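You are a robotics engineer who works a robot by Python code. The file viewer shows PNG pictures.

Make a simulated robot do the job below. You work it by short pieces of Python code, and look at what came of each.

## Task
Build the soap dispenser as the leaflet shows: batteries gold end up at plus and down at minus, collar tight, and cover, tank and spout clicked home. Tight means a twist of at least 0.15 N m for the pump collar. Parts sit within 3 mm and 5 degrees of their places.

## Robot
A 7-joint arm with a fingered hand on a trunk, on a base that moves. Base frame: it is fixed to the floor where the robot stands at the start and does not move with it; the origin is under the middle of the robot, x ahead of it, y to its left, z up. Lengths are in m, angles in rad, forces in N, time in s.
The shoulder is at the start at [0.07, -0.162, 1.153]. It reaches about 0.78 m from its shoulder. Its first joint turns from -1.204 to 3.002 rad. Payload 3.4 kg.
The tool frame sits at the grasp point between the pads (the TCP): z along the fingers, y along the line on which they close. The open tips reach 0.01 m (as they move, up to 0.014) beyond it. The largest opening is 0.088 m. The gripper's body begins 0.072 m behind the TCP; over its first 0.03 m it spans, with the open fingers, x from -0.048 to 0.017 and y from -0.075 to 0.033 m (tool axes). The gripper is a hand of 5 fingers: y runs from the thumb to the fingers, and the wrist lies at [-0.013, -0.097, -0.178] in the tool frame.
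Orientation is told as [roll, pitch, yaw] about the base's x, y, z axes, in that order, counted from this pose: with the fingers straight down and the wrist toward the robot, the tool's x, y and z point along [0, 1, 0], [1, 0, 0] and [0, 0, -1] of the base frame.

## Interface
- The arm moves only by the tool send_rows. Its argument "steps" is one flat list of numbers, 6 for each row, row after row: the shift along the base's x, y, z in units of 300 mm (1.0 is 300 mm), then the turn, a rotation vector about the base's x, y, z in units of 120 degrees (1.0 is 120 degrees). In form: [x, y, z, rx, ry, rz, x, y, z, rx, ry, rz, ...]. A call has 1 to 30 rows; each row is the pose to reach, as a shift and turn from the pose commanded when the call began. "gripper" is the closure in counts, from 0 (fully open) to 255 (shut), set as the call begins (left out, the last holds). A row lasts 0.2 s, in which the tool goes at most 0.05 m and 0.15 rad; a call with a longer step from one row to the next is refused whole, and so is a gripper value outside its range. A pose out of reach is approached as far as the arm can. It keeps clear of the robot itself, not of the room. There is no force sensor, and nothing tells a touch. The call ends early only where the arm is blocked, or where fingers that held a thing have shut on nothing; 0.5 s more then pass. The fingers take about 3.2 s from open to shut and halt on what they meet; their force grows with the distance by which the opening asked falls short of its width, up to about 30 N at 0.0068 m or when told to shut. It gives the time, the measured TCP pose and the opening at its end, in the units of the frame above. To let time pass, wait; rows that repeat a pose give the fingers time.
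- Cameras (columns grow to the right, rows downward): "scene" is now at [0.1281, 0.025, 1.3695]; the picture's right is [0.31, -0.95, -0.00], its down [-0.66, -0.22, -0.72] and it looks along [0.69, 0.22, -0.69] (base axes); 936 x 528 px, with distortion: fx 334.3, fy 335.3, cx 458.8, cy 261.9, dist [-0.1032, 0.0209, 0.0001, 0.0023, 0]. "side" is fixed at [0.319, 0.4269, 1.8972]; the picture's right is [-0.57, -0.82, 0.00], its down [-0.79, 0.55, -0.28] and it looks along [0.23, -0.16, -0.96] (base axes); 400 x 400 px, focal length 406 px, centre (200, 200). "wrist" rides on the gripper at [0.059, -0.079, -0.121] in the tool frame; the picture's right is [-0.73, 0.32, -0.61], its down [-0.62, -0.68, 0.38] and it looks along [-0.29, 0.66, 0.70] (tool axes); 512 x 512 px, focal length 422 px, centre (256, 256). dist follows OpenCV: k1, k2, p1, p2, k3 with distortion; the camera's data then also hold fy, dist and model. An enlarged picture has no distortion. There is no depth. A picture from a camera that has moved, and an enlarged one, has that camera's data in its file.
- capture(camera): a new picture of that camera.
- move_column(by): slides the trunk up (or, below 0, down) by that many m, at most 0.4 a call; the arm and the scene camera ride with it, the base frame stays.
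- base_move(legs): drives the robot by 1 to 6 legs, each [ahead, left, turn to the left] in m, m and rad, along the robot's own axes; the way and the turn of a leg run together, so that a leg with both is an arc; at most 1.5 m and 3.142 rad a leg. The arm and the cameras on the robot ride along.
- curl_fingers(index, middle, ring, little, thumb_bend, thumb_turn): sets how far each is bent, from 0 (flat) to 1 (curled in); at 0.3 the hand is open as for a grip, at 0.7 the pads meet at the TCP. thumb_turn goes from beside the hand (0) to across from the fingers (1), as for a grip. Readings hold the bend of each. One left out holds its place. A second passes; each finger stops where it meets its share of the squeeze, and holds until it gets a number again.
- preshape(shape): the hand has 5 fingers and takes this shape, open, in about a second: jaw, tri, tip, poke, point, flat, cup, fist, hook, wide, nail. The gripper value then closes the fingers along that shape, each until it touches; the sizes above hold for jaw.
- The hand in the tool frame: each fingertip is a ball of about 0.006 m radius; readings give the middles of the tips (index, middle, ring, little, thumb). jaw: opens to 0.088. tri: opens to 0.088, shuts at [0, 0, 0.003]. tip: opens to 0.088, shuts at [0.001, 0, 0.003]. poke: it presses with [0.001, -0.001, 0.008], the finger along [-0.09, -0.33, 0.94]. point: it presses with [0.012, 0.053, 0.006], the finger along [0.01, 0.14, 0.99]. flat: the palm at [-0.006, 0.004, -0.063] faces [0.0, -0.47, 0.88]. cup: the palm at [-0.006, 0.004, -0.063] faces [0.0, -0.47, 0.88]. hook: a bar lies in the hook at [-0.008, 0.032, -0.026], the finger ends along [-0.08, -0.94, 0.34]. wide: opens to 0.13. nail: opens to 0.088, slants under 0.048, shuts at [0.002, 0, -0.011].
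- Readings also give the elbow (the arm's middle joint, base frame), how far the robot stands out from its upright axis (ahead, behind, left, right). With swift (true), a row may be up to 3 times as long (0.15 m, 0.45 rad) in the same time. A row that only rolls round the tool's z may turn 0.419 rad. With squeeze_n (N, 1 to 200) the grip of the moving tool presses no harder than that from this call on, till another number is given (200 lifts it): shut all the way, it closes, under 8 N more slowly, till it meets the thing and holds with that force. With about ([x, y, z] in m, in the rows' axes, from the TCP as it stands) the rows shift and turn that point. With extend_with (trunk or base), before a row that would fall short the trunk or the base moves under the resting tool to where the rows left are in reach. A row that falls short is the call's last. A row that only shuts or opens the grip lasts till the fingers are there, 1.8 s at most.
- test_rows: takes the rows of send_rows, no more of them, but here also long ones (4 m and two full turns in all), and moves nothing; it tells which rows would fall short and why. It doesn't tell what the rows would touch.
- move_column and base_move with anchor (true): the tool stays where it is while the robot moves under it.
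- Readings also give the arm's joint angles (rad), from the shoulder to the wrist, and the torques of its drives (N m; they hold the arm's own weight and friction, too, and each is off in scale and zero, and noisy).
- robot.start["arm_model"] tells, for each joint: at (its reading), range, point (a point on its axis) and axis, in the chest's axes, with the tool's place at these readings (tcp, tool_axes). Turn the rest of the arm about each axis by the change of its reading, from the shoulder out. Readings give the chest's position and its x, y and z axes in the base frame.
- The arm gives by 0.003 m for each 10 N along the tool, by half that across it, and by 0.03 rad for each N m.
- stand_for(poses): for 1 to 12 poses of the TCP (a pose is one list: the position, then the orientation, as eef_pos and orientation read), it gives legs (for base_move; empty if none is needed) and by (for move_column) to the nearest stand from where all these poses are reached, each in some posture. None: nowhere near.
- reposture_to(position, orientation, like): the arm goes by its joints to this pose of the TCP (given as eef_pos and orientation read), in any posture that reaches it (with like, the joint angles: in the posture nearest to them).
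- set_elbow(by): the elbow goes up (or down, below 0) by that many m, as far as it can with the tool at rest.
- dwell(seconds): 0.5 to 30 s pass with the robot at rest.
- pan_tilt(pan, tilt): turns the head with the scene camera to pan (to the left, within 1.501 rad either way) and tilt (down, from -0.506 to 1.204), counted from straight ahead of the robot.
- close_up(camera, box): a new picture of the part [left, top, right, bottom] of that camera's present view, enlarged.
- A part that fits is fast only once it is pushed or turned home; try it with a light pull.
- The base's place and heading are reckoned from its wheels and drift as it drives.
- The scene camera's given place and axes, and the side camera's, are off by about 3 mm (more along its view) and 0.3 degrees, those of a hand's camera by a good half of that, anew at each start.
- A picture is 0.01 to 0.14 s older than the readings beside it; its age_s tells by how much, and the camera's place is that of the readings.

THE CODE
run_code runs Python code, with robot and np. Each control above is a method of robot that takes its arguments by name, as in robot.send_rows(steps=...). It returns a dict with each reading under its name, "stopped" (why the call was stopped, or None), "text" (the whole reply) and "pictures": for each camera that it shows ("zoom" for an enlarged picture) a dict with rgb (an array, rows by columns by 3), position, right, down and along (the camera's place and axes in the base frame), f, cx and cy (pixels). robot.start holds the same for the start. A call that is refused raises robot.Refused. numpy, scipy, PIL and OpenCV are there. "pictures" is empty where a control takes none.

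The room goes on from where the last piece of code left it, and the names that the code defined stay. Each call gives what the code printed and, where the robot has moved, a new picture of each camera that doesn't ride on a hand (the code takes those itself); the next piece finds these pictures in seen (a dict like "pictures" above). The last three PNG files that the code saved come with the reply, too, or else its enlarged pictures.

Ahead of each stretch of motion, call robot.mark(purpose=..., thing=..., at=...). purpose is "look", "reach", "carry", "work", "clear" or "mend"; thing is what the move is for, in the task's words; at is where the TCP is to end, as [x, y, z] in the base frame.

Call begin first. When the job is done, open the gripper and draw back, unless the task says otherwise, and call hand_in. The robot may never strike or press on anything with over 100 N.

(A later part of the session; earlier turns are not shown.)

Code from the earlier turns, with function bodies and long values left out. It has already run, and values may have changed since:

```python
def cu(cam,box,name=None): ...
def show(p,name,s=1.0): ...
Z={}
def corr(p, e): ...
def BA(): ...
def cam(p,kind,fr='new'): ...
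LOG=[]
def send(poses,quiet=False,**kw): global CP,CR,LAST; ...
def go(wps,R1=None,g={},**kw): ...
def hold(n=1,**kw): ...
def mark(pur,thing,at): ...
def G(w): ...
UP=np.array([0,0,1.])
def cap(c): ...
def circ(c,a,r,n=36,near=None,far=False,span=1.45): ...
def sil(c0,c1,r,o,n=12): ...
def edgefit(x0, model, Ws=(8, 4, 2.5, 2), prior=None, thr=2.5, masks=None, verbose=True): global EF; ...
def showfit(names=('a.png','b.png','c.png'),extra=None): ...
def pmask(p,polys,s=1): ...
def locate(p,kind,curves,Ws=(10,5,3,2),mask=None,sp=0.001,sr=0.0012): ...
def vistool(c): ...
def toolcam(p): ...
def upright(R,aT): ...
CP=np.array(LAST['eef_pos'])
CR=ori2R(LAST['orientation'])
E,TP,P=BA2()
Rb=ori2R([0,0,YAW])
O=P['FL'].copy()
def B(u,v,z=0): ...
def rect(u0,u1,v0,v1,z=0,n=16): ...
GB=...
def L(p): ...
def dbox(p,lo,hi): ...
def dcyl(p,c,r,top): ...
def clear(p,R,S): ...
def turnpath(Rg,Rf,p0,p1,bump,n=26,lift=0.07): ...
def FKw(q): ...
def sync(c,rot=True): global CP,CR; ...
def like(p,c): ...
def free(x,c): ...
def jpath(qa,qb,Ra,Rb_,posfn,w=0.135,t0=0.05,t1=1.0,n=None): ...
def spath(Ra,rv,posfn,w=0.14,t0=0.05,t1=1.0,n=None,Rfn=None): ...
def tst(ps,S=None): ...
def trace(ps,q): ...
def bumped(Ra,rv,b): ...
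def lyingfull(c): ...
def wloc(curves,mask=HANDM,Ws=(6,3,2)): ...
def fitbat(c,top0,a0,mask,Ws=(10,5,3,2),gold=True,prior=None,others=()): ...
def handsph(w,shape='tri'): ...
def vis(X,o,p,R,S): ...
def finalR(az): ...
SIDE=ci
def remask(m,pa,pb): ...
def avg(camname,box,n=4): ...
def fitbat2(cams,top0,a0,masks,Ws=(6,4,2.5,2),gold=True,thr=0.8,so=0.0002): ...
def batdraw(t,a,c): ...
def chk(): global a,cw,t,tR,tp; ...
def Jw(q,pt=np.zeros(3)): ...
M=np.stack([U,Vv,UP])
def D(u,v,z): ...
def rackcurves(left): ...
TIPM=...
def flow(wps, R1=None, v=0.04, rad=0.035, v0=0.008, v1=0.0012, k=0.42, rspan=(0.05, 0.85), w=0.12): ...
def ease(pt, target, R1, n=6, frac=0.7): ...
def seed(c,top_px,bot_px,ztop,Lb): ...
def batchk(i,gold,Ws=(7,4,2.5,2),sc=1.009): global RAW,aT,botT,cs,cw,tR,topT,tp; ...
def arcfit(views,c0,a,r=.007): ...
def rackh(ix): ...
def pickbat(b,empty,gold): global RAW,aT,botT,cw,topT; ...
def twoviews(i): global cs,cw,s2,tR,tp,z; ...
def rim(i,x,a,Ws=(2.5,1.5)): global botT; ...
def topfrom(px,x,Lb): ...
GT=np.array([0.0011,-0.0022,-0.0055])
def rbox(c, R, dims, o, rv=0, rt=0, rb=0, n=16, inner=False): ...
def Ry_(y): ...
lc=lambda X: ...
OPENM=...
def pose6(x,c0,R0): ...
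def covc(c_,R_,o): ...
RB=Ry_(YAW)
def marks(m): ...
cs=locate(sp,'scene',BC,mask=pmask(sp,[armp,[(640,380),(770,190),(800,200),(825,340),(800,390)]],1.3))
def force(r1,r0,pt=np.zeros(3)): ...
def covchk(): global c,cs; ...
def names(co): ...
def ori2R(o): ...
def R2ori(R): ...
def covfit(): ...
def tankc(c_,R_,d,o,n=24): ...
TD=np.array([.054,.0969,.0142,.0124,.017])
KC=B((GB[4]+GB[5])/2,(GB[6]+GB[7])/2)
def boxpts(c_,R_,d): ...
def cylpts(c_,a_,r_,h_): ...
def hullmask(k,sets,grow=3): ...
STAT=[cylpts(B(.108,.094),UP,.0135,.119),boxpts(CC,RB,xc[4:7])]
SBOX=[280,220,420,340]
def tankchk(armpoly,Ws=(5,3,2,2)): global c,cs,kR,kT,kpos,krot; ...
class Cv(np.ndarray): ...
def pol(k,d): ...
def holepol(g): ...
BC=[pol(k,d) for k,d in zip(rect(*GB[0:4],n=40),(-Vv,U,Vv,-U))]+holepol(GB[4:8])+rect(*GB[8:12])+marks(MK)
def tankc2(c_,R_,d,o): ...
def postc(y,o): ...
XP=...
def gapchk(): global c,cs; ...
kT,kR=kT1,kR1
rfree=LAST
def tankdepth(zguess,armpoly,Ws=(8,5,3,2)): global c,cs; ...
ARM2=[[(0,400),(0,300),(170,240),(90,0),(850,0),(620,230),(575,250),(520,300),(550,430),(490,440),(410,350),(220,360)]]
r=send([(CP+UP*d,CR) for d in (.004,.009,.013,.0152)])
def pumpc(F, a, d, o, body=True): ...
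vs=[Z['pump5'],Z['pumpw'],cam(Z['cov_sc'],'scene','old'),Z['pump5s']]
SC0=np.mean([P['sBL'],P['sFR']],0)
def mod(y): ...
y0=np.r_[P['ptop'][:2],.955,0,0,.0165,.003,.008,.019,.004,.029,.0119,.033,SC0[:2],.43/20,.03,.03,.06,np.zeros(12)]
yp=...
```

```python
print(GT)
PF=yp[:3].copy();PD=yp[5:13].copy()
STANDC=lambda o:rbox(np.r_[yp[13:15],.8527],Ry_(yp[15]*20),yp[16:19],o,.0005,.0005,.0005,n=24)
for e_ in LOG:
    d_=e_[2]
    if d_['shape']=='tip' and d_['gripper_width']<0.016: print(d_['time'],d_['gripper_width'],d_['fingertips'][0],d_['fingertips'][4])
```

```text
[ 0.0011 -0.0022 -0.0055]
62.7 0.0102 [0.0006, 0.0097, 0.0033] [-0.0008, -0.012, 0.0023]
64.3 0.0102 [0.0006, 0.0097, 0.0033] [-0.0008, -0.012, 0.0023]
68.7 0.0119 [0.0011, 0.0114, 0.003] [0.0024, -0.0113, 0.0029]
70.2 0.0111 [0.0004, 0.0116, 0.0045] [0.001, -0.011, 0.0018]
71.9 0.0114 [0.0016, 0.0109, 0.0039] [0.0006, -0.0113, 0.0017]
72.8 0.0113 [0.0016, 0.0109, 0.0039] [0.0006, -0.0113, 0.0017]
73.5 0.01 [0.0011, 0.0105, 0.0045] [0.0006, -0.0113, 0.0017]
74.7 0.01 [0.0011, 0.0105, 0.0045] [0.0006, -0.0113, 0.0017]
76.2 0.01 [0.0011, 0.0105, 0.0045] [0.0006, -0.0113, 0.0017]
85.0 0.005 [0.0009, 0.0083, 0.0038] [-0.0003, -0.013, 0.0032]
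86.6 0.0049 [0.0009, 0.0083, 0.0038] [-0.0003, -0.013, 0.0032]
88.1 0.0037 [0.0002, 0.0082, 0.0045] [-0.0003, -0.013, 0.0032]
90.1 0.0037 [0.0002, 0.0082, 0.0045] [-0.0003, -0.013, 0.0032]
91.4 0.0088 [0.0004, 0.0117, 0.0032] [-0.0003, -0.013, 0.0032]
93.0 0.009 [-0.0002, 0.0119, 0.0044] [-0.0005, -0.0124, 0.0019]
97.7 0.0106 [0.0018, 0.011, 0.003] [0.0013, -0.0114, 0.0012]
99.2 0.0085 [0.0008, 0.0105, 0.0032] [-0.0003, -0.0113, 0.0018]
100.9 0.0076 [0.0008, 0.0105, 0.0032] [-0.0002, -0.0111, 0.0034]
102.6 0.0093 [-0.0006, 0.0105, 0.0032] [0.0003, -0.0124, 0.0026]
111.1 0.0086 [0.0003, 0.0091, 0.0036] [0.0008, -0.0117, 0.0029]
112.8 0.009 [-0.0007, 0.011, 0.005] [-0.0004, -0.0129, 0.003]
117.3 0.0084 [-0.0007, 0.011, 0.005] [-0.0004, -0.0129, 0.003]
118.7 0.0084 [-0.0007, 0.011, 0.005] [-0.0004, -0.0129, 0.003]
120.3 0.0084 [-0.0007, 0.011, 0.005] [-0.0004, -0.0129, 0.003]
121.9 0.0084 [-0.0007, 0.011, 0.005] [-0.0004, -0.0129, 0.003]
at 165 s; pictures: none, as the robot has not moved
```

```python
PT_=np.array([0.0011,-0.0022,0.0135])   # flange top in the tool frame
pg=PF-Rb@PT_
mark('clear','tank',CP-UP*.002)
send([(CP-UP*.002,CR)]*2,gripper=G(0.064),squeeze_n=12)
hov=pg+UP*0.038
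ps=flow([CP+D(-2,0,92),hov+D(-40,0,32),hov],Rb,v=0.045,rad=[0.035,0.045],v1=0.006,rspan=(0.25,0.9))
tst(ps,handsph(.064,'tri'));print([L(p).round(0).tolist() for p,R in ps])
assert min(clear(p,R,handsph(.064,'tri'))['post'][0] for p,R in ps)>9
mark('reach','pump',pg)
send(ps)
r=robot.preshape(shape='tip');LAST=r;print(r['fingertips'],r['joint angles'])
c=wloc(lambda c:pumpc(PF,UP,PD,c['position'])+STANDC(c['position']),mask=OPENM,Ws=(8,4,2));showfit(['a.png'])
tp,tR=vistool(c);print(tR.T@(PF-tp)*1000)
s_=avg('scene',SBOX,4);Z['base6']=locate(s_,'scene',BC,mask=hullmask(cam(s_,'scene'),[boxpts(KC,RB,[.054,.054,.088])]+STAT,3),Ws=(5,3,2));show(s_,'b.png',1.5)
Z['tank6']=like(avg('scene',[295,250,385,310],4),Z['base6']);Z['tank6s']=like(avg('side',[25,265,95,335],4),SIDE)
```

```text
t 166.1 cmd [0.5205 0.6809 0.9563] err mm [-0.6  1.6  0.1] rot [ 0.001 -0.004 -0.006] w 0.0661 tq [13.83, 0.13, 4.27, -0.23, -0.39, -0.19, 0.03]
18 every row is in reach [(103.7, 9), (62.5, 9), (11.5, 44)]
[[41.0, 96.0, 74.0], [40.0, 96.0, 86.0], [40.0, 96.0, 107.0], [42.0, 97.0, 139.0], [80.0, 100.0, 157.0], [124.0, 105.0, 156.0], [169.0, 109.0, 155.0], [214.0, 114.0, 154.0], [259.0, 118.0, 153.0], [303.0, 123.0, 152.0], [348.0, 127.0, 151.0], [393.0, 131.0, 150.0], [438.0, 136.0, 147.0], [465.0, 137.0, 138.0], [480.0, 138.0, 131.0], [488.0, 138.0, 125.0], [493.0, 138.0, 121.0], [499.0, 138.0, 117.0]]
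t 170.7 cmd [0.7396 0.2763 1.0076] err mm [-0.1  2.3 -1.5] rot [-0.002 -0.002  0.   ] w 0.0645 tq [9.82, -3.06, 4.52, -0.37, -0.29, 0.37, 0.05]
[[-0.0005, 0.0481, 0.0026], [-0.0068, -0.0027, -0.0377], [-0.0209, -0.0054, -0.0468], [-0.0314, -0.0074, -0.0511], [-0.0005, -0.0495, 0.0005]] [1.801, 1.148, -2.149, 1.522, 1.314, -0.628, 0.595]
edgefit n [250] med 0.24 sd [0.2  0.21 0.44 0.95 1.01 1.  ]
 loc wrist [-0.3  1.1 -0.5  0.5  0.6  0.4]
 vis-cmd [-0.7  1.4 -1.9]  vis-read (tool) [-0.6 -0.9  0.4]
[-0.3101 -2.2184 49.5908]
edgefit n [312] med 0.01 sd [0.56 0.56 0.3  0.78 0.82 0.63]
 loc scene [-0.1  0.1  0.  -0.3 -0.1  0.2]
at 179 s; pictures: scene, side, a.png, b.png
```

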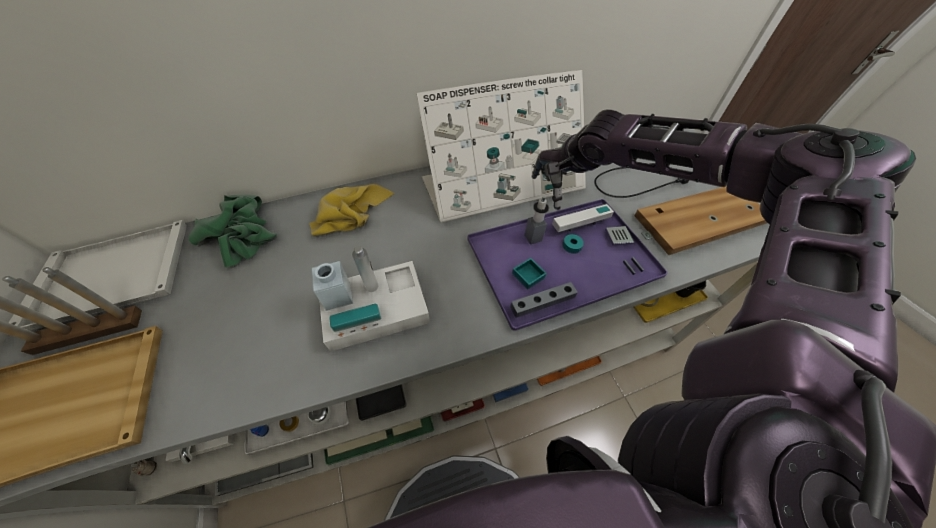

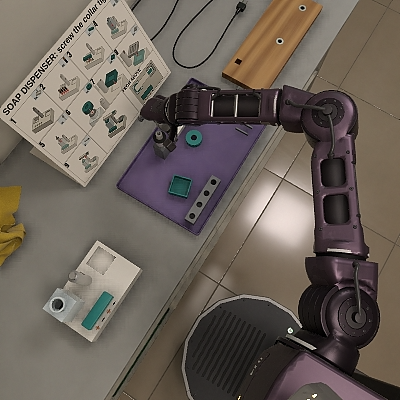

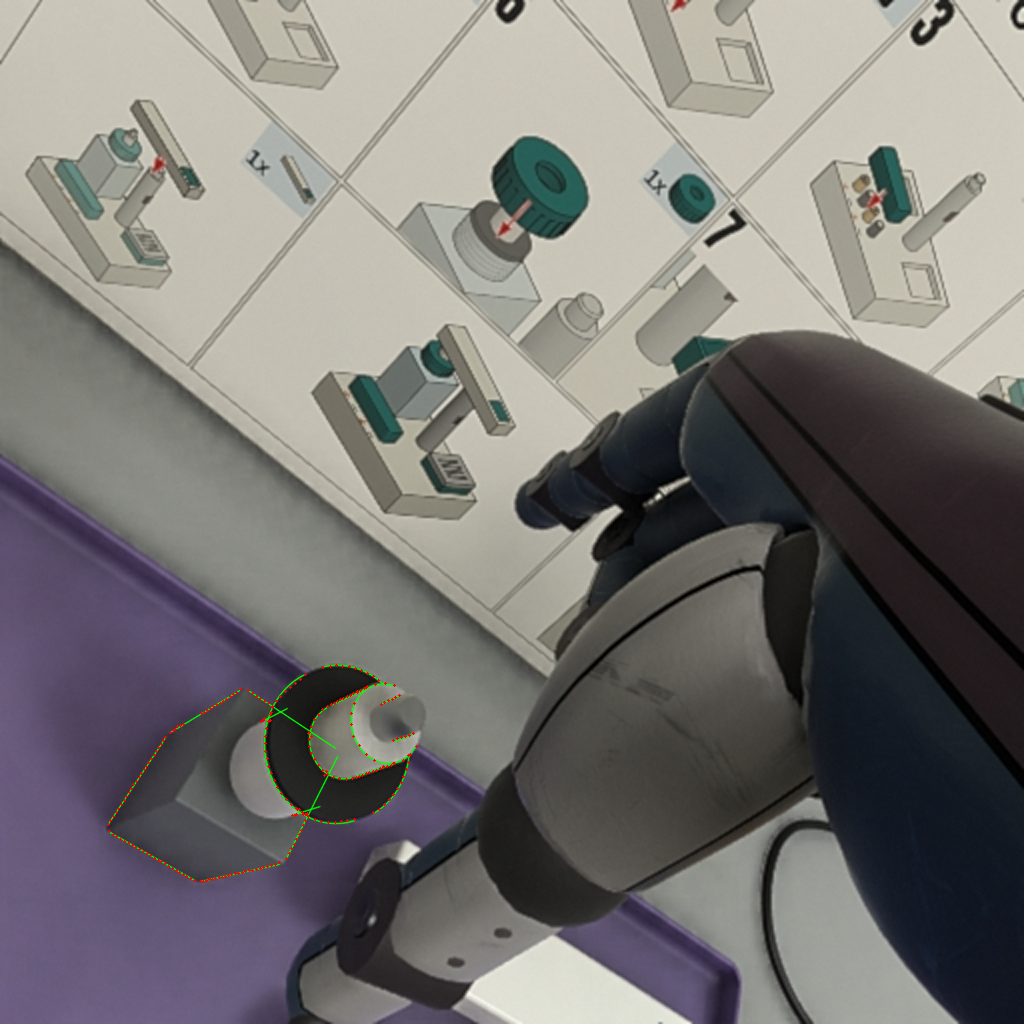

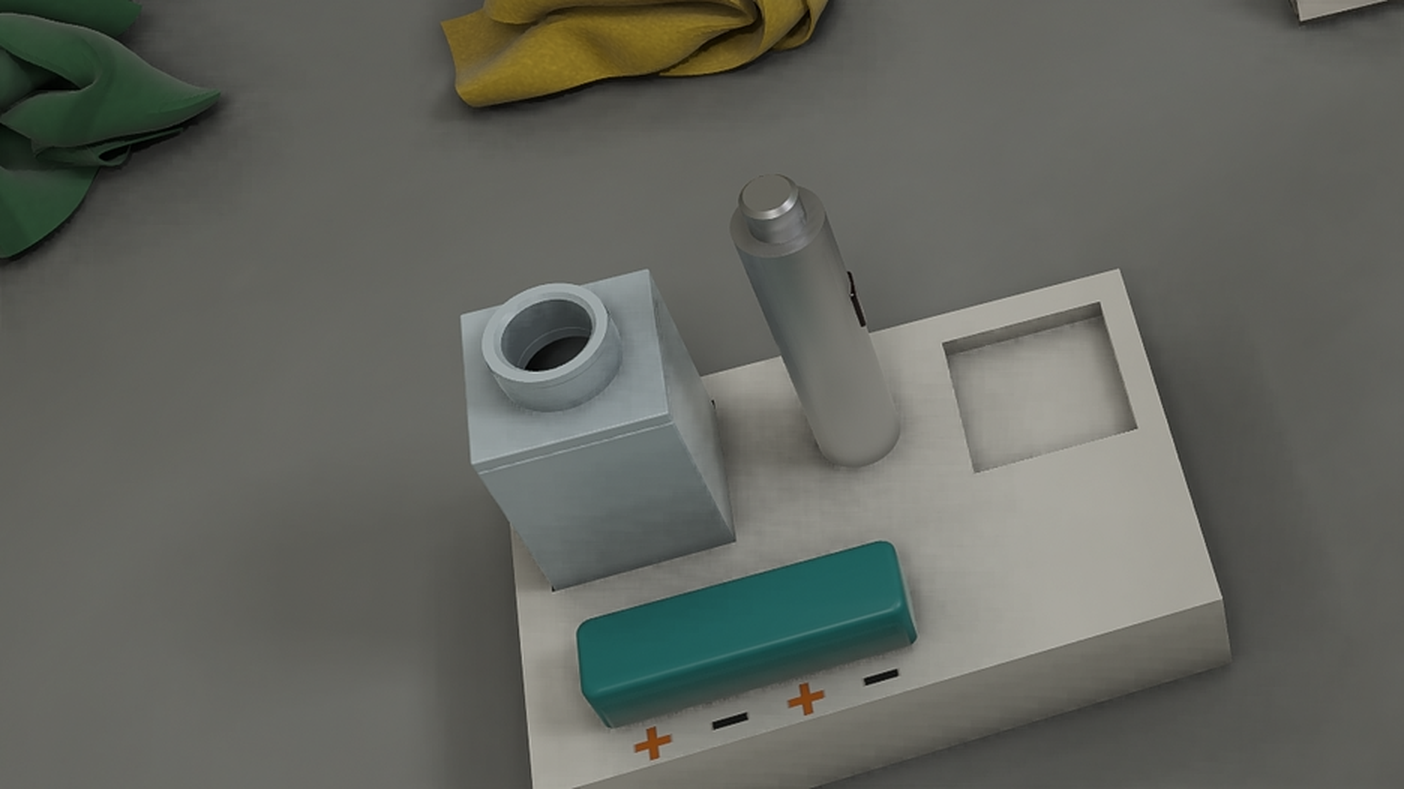

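```python
sync(c)
r=send(ease(PT_,PF+UP*.004,Rb,n=11,frac=0.6),gripper=G(0.026),squeeze_n=10);print(r['fingertips'])
c=wloc(lambda c:pumpc(PF,UP,PD,c['position'])+STANDC(c['position']),mask=TIPM,Ws=(8,4,2));showfit(['a.png'])
tp,tR=vistool(c);print(tR.T@(PF-tp)*1000)
```

```text
sync mm [-0.7  1.4 -1.9] [-0.0024 -0.0027  0.0016]
t 183.3 cmd [0.7396 0.2763 0.9736] err mm [-0.2  0.9  2.3] rot [ 0.002 -0.001 -0.01 ] w 0.0244 tq [9.72, -1.83, 4.37, -0.73, -0.14, 0.5, -0.05]
[[-0.0001, 0.019, 0.0033], [-0.0065, -0.0039, -0.0384], [-0.0212, -0.0066, -0.0457], [-0.0317, -0.0072, -0.051], [0.0002, -0.02, 0.0025]]
edgefit n [228] med 0.23 sd [0.18 0.18 0.39 0.96 1.01 1.  ]
 loc wrist [-1.1 -0.1 -0.   0.8  0.2  0.4]
 vis-cmd [ 1.  -0.3  1.1]  vis-read (tool) [-1.6  0.6  1.2]
[ 1.7922 -3.0652 18.5921]
at 183 s; pictures: scene, side, a.png
```

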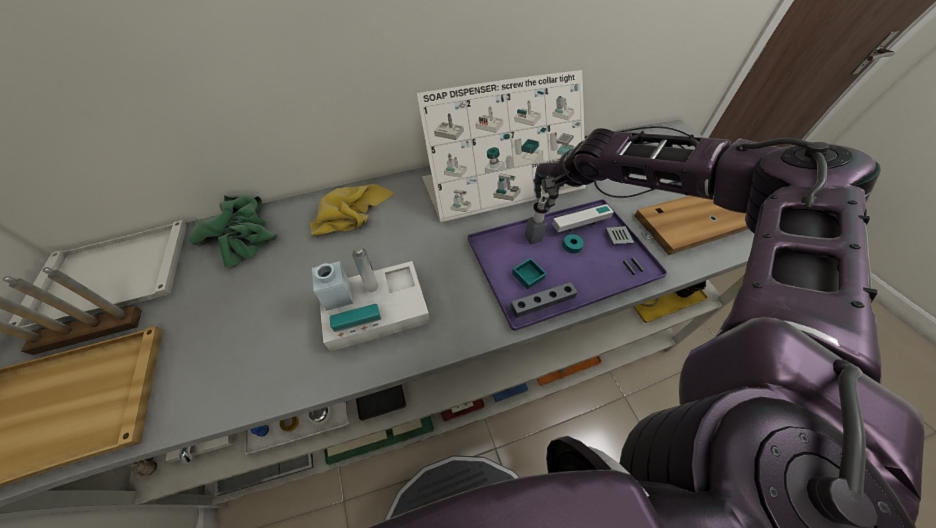

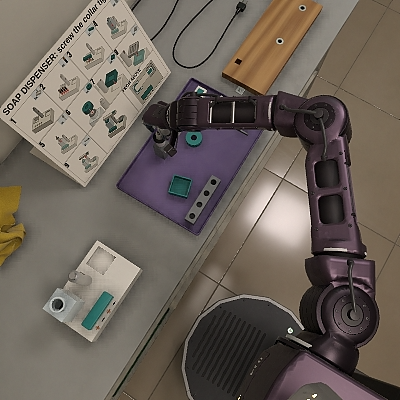

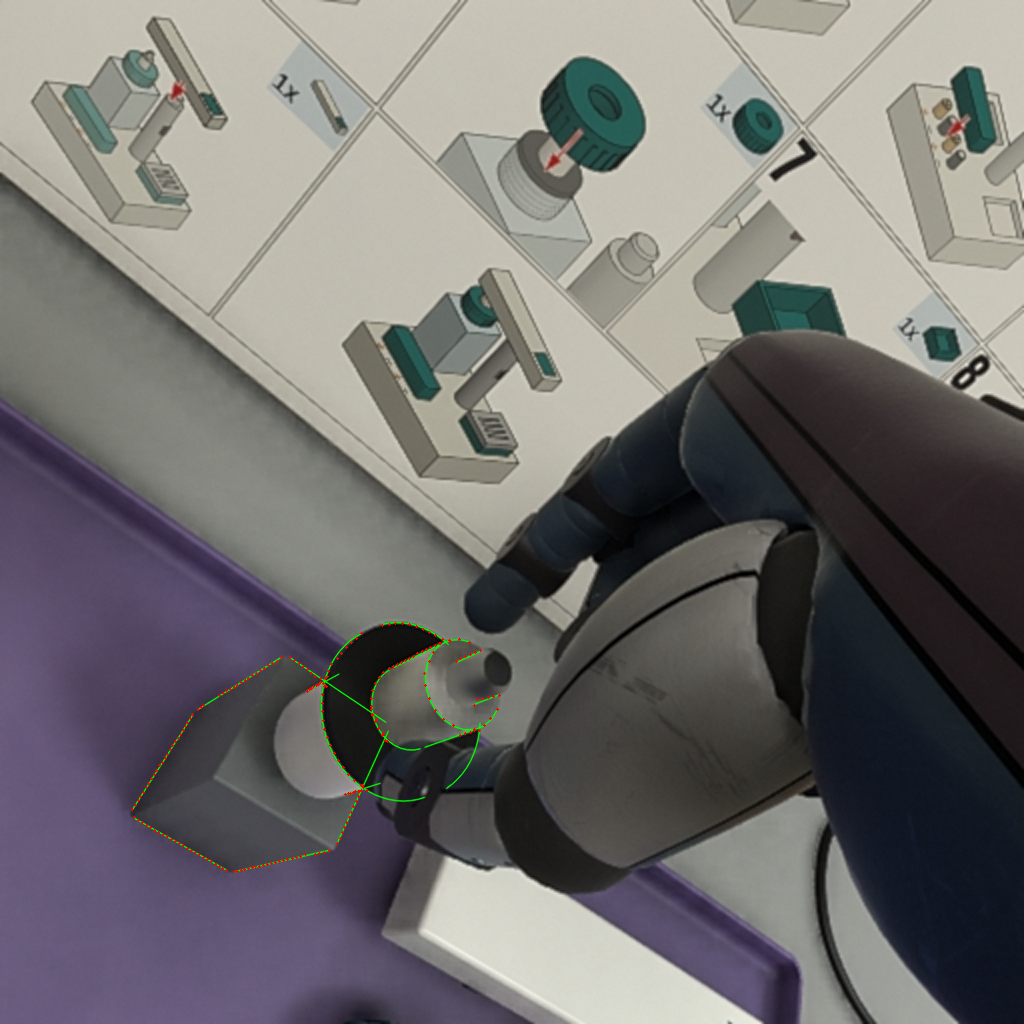

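```python
sync(c)
r=send(ease(PT_+np.array([.0001,-.0002,0]),PF,CR,n=5,frac=0.7))
c=wloc(lambda c:pumpc(PF,UP,PD,c['position'])+STANDC(c['position']),mask=TIPM,Ws=(6,3,2))
tp,tR=vistool(c);e=tR.T@(PF-tp);print(e*1000)
assert abs(e[0]-PT_[0])<0.001
r=hold(3,gripper=G(0.0108),squeeze_n=6);print(r['fingertips'],r['bend'])
wt=toolcam(cap('wrist'));a0=tR.T@UP
PUMPM=[[(365,790),(385,745),(420,715),(520,715),(550,660),(445,655),(440,590),(560,480),(740,320),(850,330),(1024,390),(1024,1024),(930,1024),(800,800),(620,900),(540,900),(390,850)]]
def ax5(y,F,a):
    b=a+np.array([y[3],y[4],0])*20;return F+y[:3],b/np.linalg.norm(b)
y=edgefit(np.zeros(5),lambda y:[(wt,pumpc(*ax5(y,e,a0),PD,wt['position']))],Ws=(6,3,2),prior=lambda y:y/.001,masks=[pmask(wt,PUMPM,2)]);showfit(['a.png'])
fT,faT=ax5(y,e,a0);print(fT*1000,faT)
show(cu('scene',[500,165,590,245]),'b.png',1.3)
```

```text
sync mm [ 1.  -0.3  1.1] [-0.0009 -0.0022 -0.0087]
t 184.4 cmd [0.7398 0.2763 0.9696] err mm [-1.1  0.5 -0.3] rot [ 0.003  0.001 -0.001] w 0.0244 tq [9.82, -1.43, 4.38, -0.46, -0.27, 0.45, 0.04]
edgefit n [221] med 0.24 sd [0.17 0.18 0.38 0.96 1.02 1.  ]
 loc wrist [ 0.   1.1  0.3 -0.   0.7 -0.3]
 vis-cmd [-0.1 -0.4 -0.6]  vis-read (tool) [-1.3  0.5  0.4]
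[ 1.554  -2.1584 12.8754]
t 185.9 cmd [0.7398 0.2763 0.9696] err mm [-0.9  0.6 -0.2] rot [ 0.003  0.001 -0.001] w 0.0139 tq [10.17, -1.14, 4.5, -0.41, -0.18, 0.43, 0.01]
[[0.001, 0.0115, 0.0027], [-0.0071, -0.0031, -0.0451], [-0.0212, -0.0058, -0.052], [-0.0306, -0.0068, -0.0565], [0.0003, -0.0129, 0.0022]] [0.65, 0.98, 0.99, 1.0, 0.63, 1.0]
edgefit n [79] med 0.25 sd [0.21 0.32 0.59 0.34 0.4 ]
[ 2.0314 -1.7622 13.219 ] [-0.0003  0.0144 -0.9999]
at 186 s; pictures: scene, side, a.png, b.png
```

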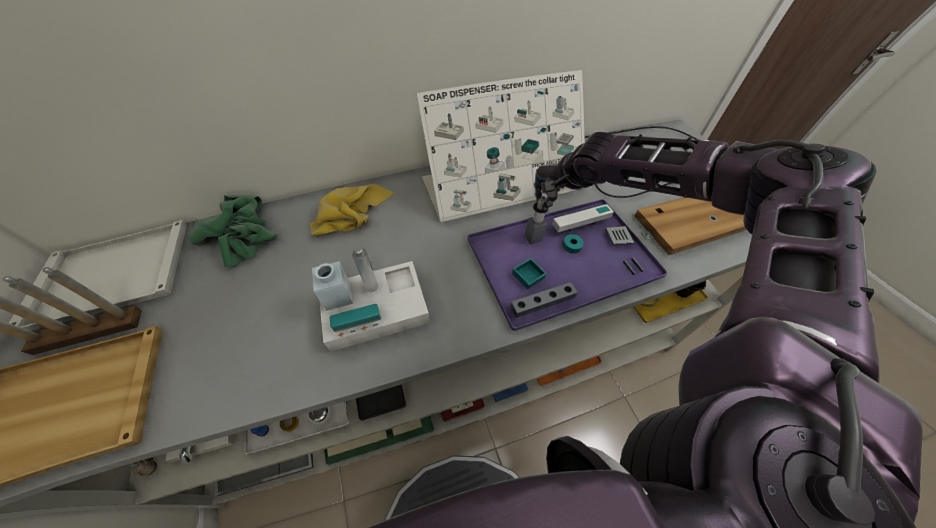

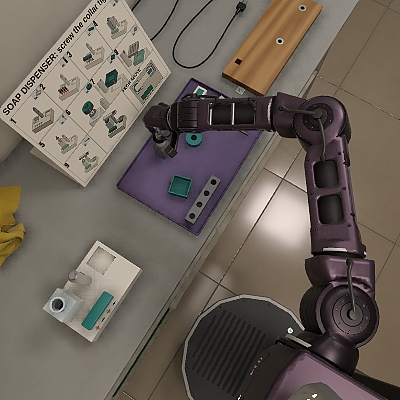

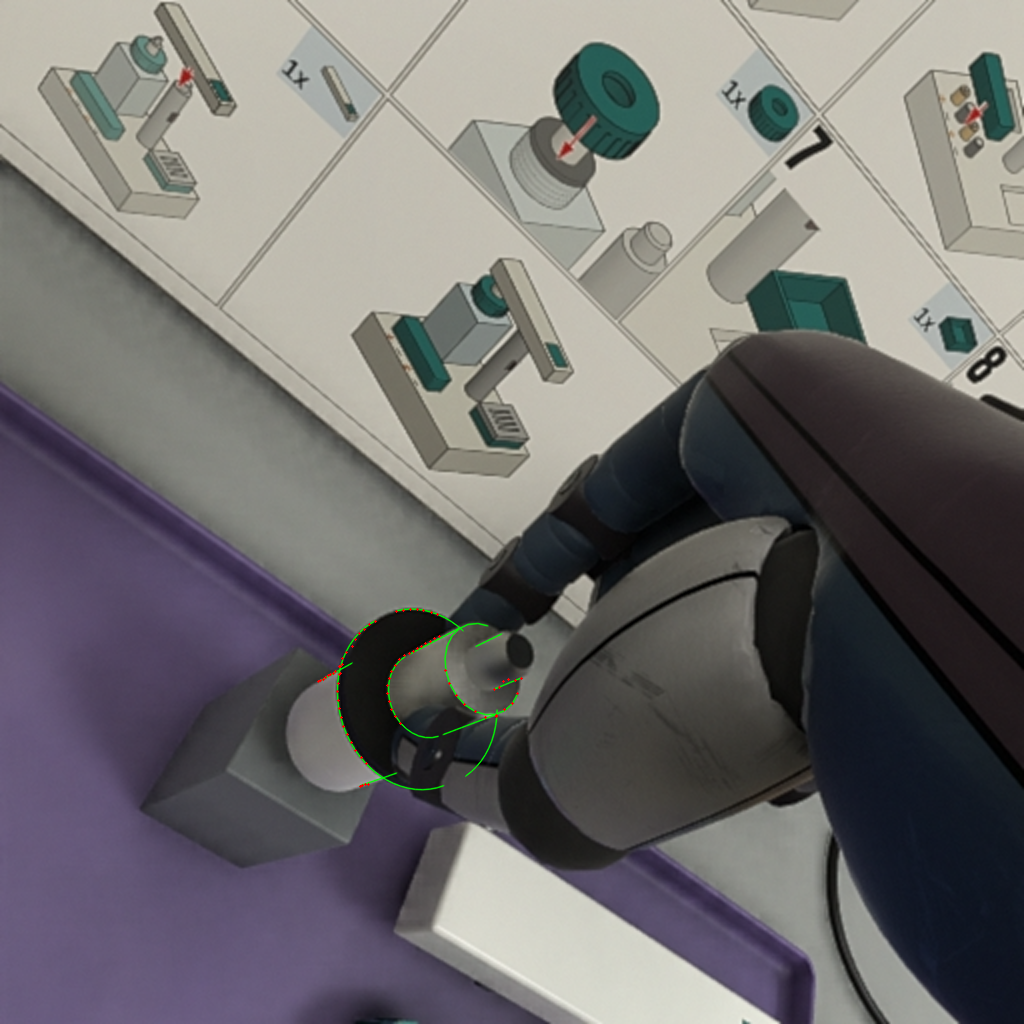

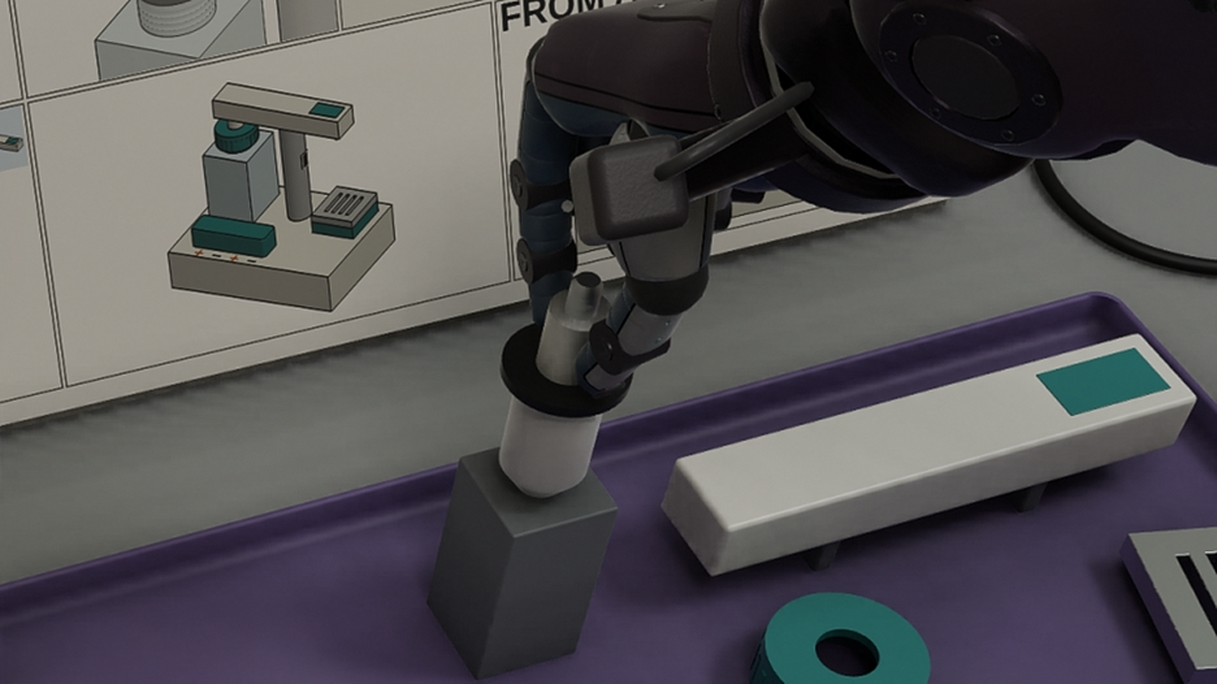

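```python
NECK=KC+UP*(-0.0245+TD[1]+TD[2])
mark('carry','pump',NECK+UP*.003-Rb@fT)
r=go([CP+UP*0.035],v=0.009);print(r['fingertips'])
wt=toolcam(cap('wrist'))
y=edgefit(np.zeros(5),lambda y:[(wt,pumpc(*ax5(y,fT,faT),PD,wt['position']))],Ws=(6,3,2),prior=lambda y:y/.001,masks=[pmask(wt,PUMPM,2)]);showfit(['a.png'])
fT,faT=ax5(y,fT,faT);print(fT*1000,faT)
show(cu('scene',[500,165,590,245]),'b.png',1.3)
```

```text
t 187.8 cmd [0.7398 0.2763 1.0046] err mm [-1.4 -0.5  0.5] rot [ 0.003  0.001 -0.001] w 0.0138 tq [10.09, -2.32, 4.63, -0.52, -0.14, 0.42, -0.01]
[[0.001, 0.0115, 0.0027], [-0.0065, -0.0017, -0.0491], [-0.0204, -0.0036, -0.055], [-0.0312, -0.004, -0.0587], [0.0003, -0.0129, 0.0022]]
edgefit n [80] med 0.24 sd [0.2  0.31 0.58 0.37 0.44]
[ 2.0565 -1.6633 13.3504] [-0.004   0.0191 -0.9998]
at 188 s; pictures: scene, side, a.png, b.png
```

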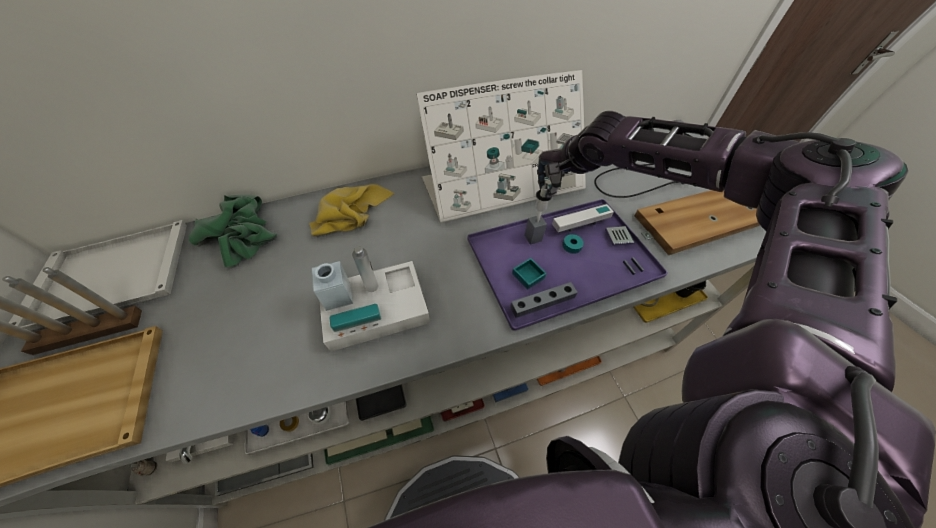

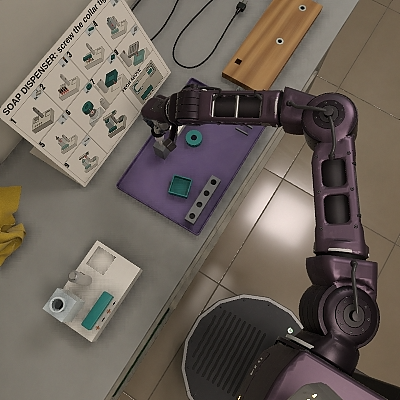

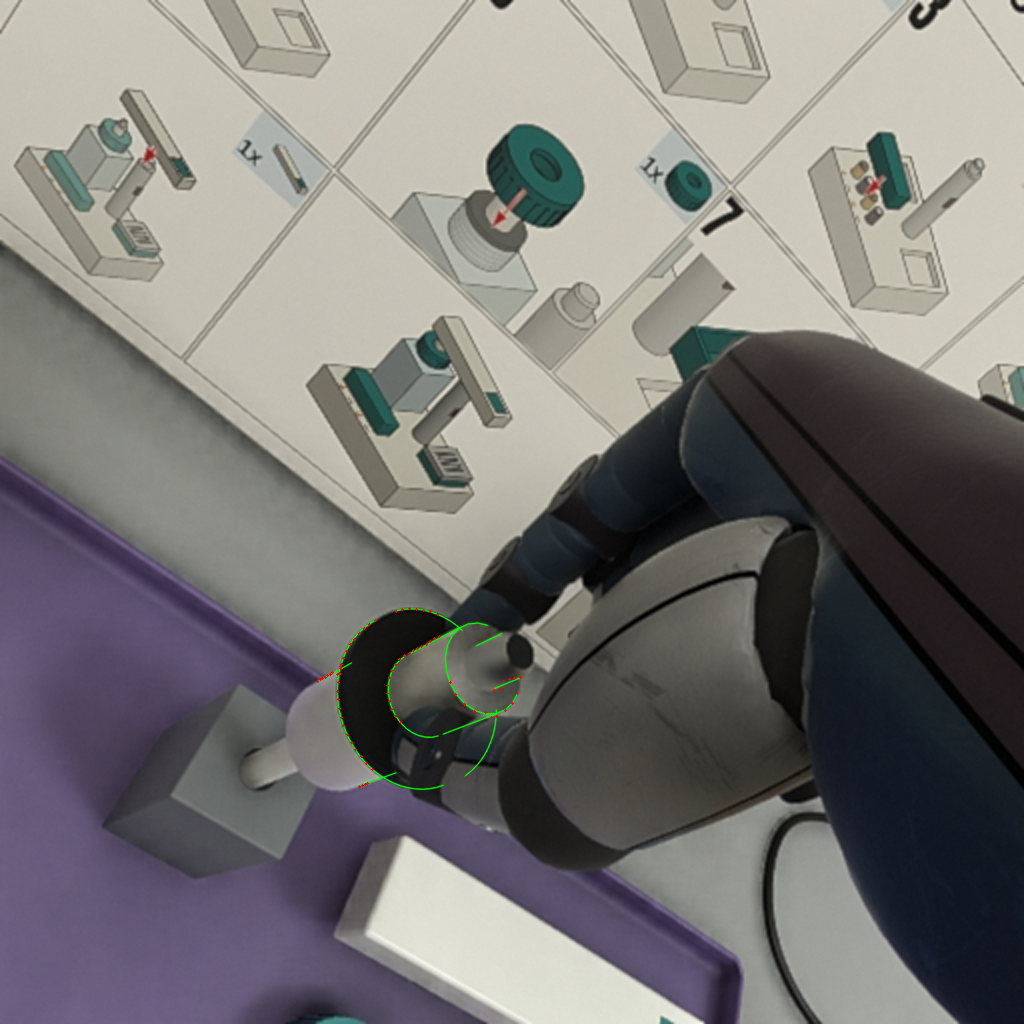

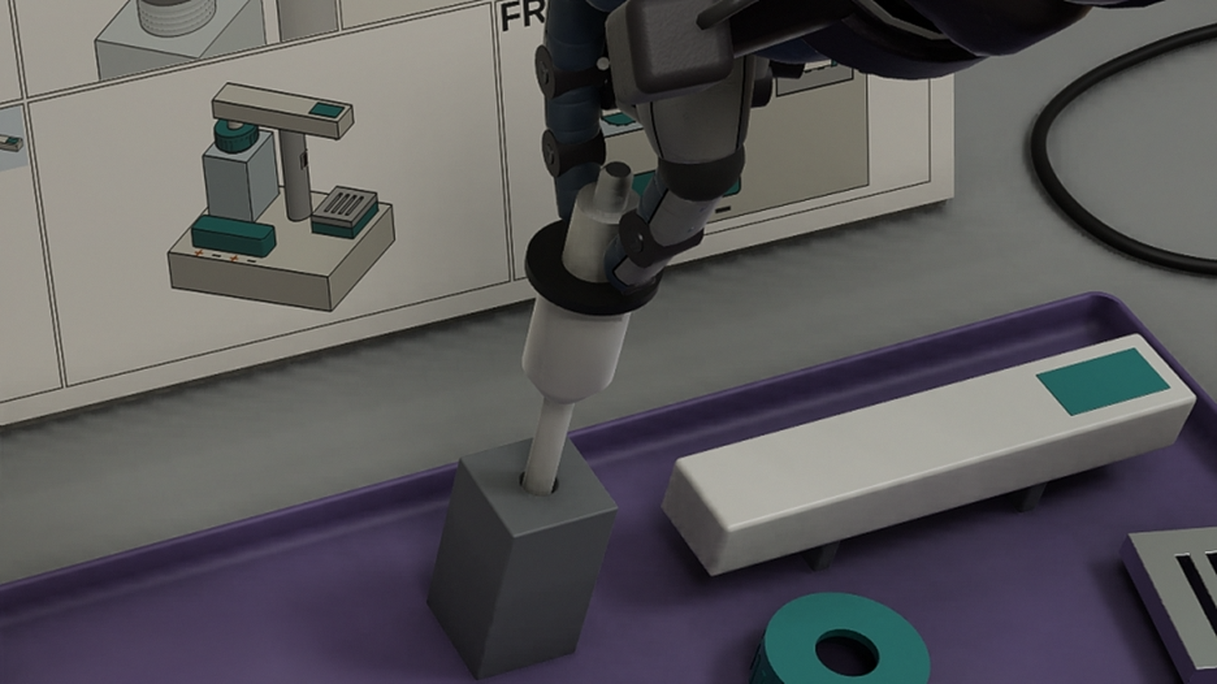

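```python
endT=fT-faT*0.103
R1=upright(Rb,faT*np.array([1,.6,1]));off=-R1@endT
p1=NECK+UP*0.008+off-np.array([.0005,.001,0])
ps=flow([CP+UP*0.090,B(0.10,0.140,0.108)+off,p1+UP*.012,p1],R1,v=0.03,v0=0.005,rad=[0.055,0.04,0.02],v1=0.003,k=0.3,rspan=(0.2,0.8))
tst(ps,handsph(.016,'tip'));print([L(p+R@endT).round(0).tolist() for p,R in ps])
print(min(np.linalg.norm(L(p+R@endT)[:2]-[108,94]) for p,R in ps))
r=send(ps);print(r['fingertips'],r['joint angles'])
w=cap('wrist');show(w,'a.png',2);show(cu('scene',[260,190,400,310]),'b.png',1.3)
```

```text
27 every row is in reach [(149.0, 9), (199.8, 9), (95.5, 9)]
[[497.0, 135.0, 2.0], [497.0, 135.0, 10.0], [497.0, 135.0, 23.0], [496.0, 135.0, 44.0], [486.0, 135.0, 71.0], [461.0, 135.0, 87.0], [431.0, 135.0, 91.0], [401.0, 136.0, 92.0], [371.0, 136.0, 94.0], [341.0, 137.0, 96.0], [311.0, 137.0, 97.0], [282.0, 138.0, 99.0], [252.0, 138.0, 100.0], [222.0, 138.0, 102.0], [192.0, 139.0, 103.0], [162.0, 139.0, 105.0], [132.0, 139.0, 106.0], [102.0, 134.0, 107.0], [80.0, 124.0, 107.0], [66.0, 114.0, 107.0], [56.0, 106.0, 107.0], [49.0, 101.0, 106.0], [45.0, 98.0, 105.0], [42.0, 96.0, 103.0], [40.0, 94.0, 101.0], [39.0, 93.0, 98.0], [39.0, 93.0, 95.0]]
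40.47196297488919
t 194.2 cmd [0.5195 0.6809 1.1017] err mm [-1.4 -0.4 -0. ] rot [0.005 0.006 0.006] w 0.0123 tq [12.69, 1.28, 4.18, -1.47, -0.51, 0.03, 0.01]
[[0.0, 0.0109, 0.0027], [-0.0065, -0.0017, -0.0491], [-0.0204, -0.0036, -0.055], [-0.0312, -0.004, -0.0587], [0.0003, -0.0129, 0.0022]] [1.922, 0.119, -1.929, 1.649, 1.218, -1.236, 1.67]
at 194 s; pictures: scene, side, a.png, b.png
```

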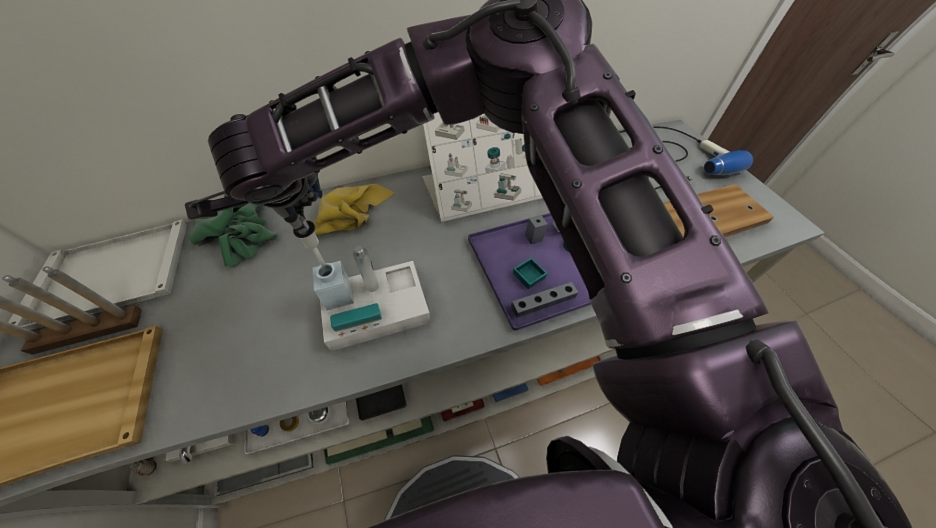

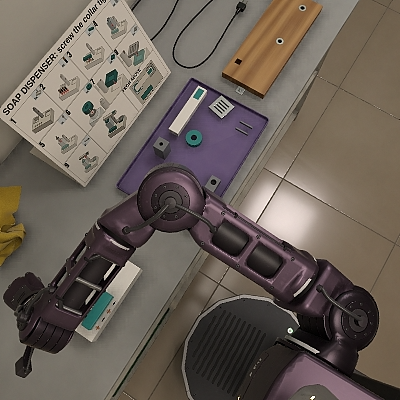

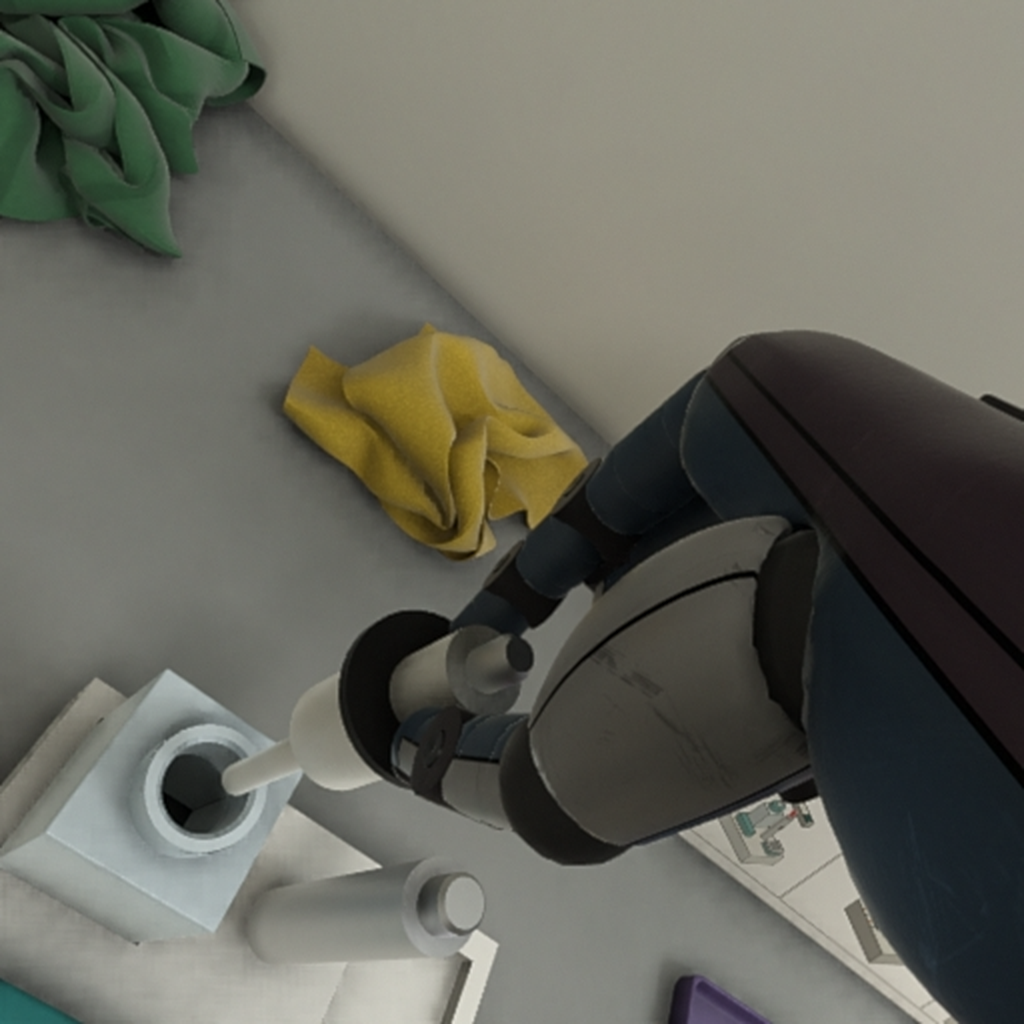

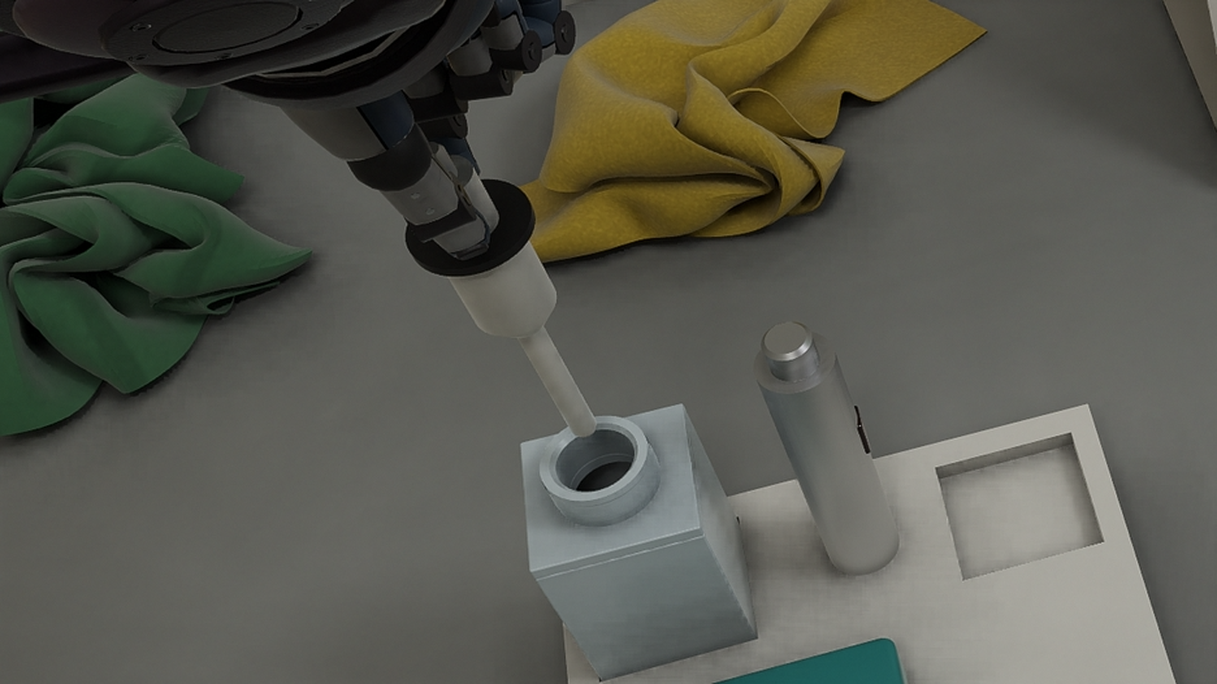

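```python
def tanktop(z,o,neck=True,hn=None):
    out=[q[q[:,2]>O[2]+.006] for q in rbox(KC+UP*(z-.06),RB,[.054,.054,.06],o,.0005,.0005,.0005,n=24) if q[:,2].max()>O[2]+z-.01]
    if neck: out+=[circ(KC+UP*(hn or ZN),UP,TD[3],48)]
    return out
w=cap('wrist');c_=cam(w,'wrist');tp,tR=vistool(c_)
def pumphull(F,a): return [cylpts(F-a*.003,a,.017,.003),cylpts(F-a*.04,a,.012,.04),cylpts(F-a*.10,a,.004,.06),cylpts(F,a,.008,.029)]
TANKH=boxpts(KC,RB,[.054,.054,.0725])
c=locate(w,'wrist',BC+postc(XP,c_['position']),mask=pmask(w,PUMPM,2)|hullmask(c_,[TANKH]+pumphull(tp+tR@fT,tR@faT),2),Ws=(5,3,2))
y=edgefit([.0724,.0866],lambda y:[(k,tanktop(y[0],k['position'],hn=y[1])) for k in (c,Z['tank6'],Z['tank6s'])],Ws=(5,3,2),thr=1.5);print(y)
ZK,ZN=y;NECK=KC+UP*ZN
PBOX=[260,190,400,310]
def pumpc2(F,a,o,zmin=-1):
    ks=pumpc(F,a,PD,o);out=ks[:2]+[ks[2]]+ks[3:7]+sil(F-a*.018,F-a*.032,PD[6],o,14)
    if zmin<0: out+=sil(F-a*.066,F-a*.09,RTUBE,o,16)
    return out
RTUBE=.0035
def pumpchk(tube=True,Ws=(6,4,2,2)):
    global c,cs
    w=cap('wrist');c_=cam(w,'wrist');tp,tR=vistool(c_);g=(tp+tR@fT,tR@faT);hm=pmask(w,PUMPM,2)
    st=lambda k:postc(XP,k['position'])+tanktop(ZK,k['position'])
    c=locate(w,'wrist',st(c_),mask=hm|hullmask(c_,pumphull(*g),3),Ws=(5,3,2))
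    tp,tR=vistool(c);g=(tp+tR@fT,tR@faT)
    s_=avg('scene',PBOX,3);k=cam(s_,'scene');S_=handsph(.014,'tip')
    am=hullmask(k,[cylpts(tp+tR@q[:3]-UP*q[3]*.7,UP,q[3],q[3]*1.4) for q in S_],4)
    cs=locate(s_,'scene',st(k)+rect(*GB[8:12]),mask=am|hullmask(k,pumphull(*g),4),Ws=(5,3,2))
    print('pred',L(g[0]-g[1]*.035)-L(NECK),M@g[1] if False else RB.T@g[1])
    y=edgefit(np.zeros(5),lambda y:[(k,pumpc2(*ax5(y,*g),k['position'],-1 if tube else 1)) for k in (c,cs)],Ws=Ws,prior=lambda y:y/0.001,masks=[hm,am],thr=1.5)
    showfit(['a.png','b.png'],extra=[circ(NECK,UP,TD[3])])
    F,a=ax5(y,*g);print('fit body end',L(F-a*.035)-L(NECK),'flange',L(F-a*.003)-L(NECK),RB.T@a)
    return tR.T@(F-tp),tR.T@a
f1,a1=pumpchk();print(f1*1000,a1)
```

```text
edgefit n [169] med 0.23 sd [0.27 0.37 0.56 0.97 0.97 1.07]
 loc wrist [-0.   0.5 -0.5  0.  -0.3  0.2]
edgefit n [130, 139, 144] med 0.24 sd [0.08 0.06]
[0.0712 0.085 ]
edgefit n [221] med 0.23 sd [0.3  0.31 0.36 1.04 1.09 0.99]
 loc wrist [ 0.  -0.2 -1.6 -0.4  0.5  1.2]
edgefit n [300] med 0.12 sd [0.49 0.51 0.36 0.74 0.74 0.71]
 loc scene [ 0.1  0.4 -0.5  0.2 -0.2  0.4]
pred [ 0.8544 -1.1199 77.6749] [0.0057 0.0088 0.9999]
edgefit n [104, 99] med 0.25 sd [0.12 0.07 0.16 0.14 0.08]
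fit body end [ 1.7244 -0.0184 77.5368] flange [  1.5585  -0.5994 109.5311] [-0.0052 -0.0182  0.9998]
[ 1.5646 -1.5115 13.4935] [ 0.007  -0.0078 -0.9999]
at 194 s; pictures: a.png, b.png
```

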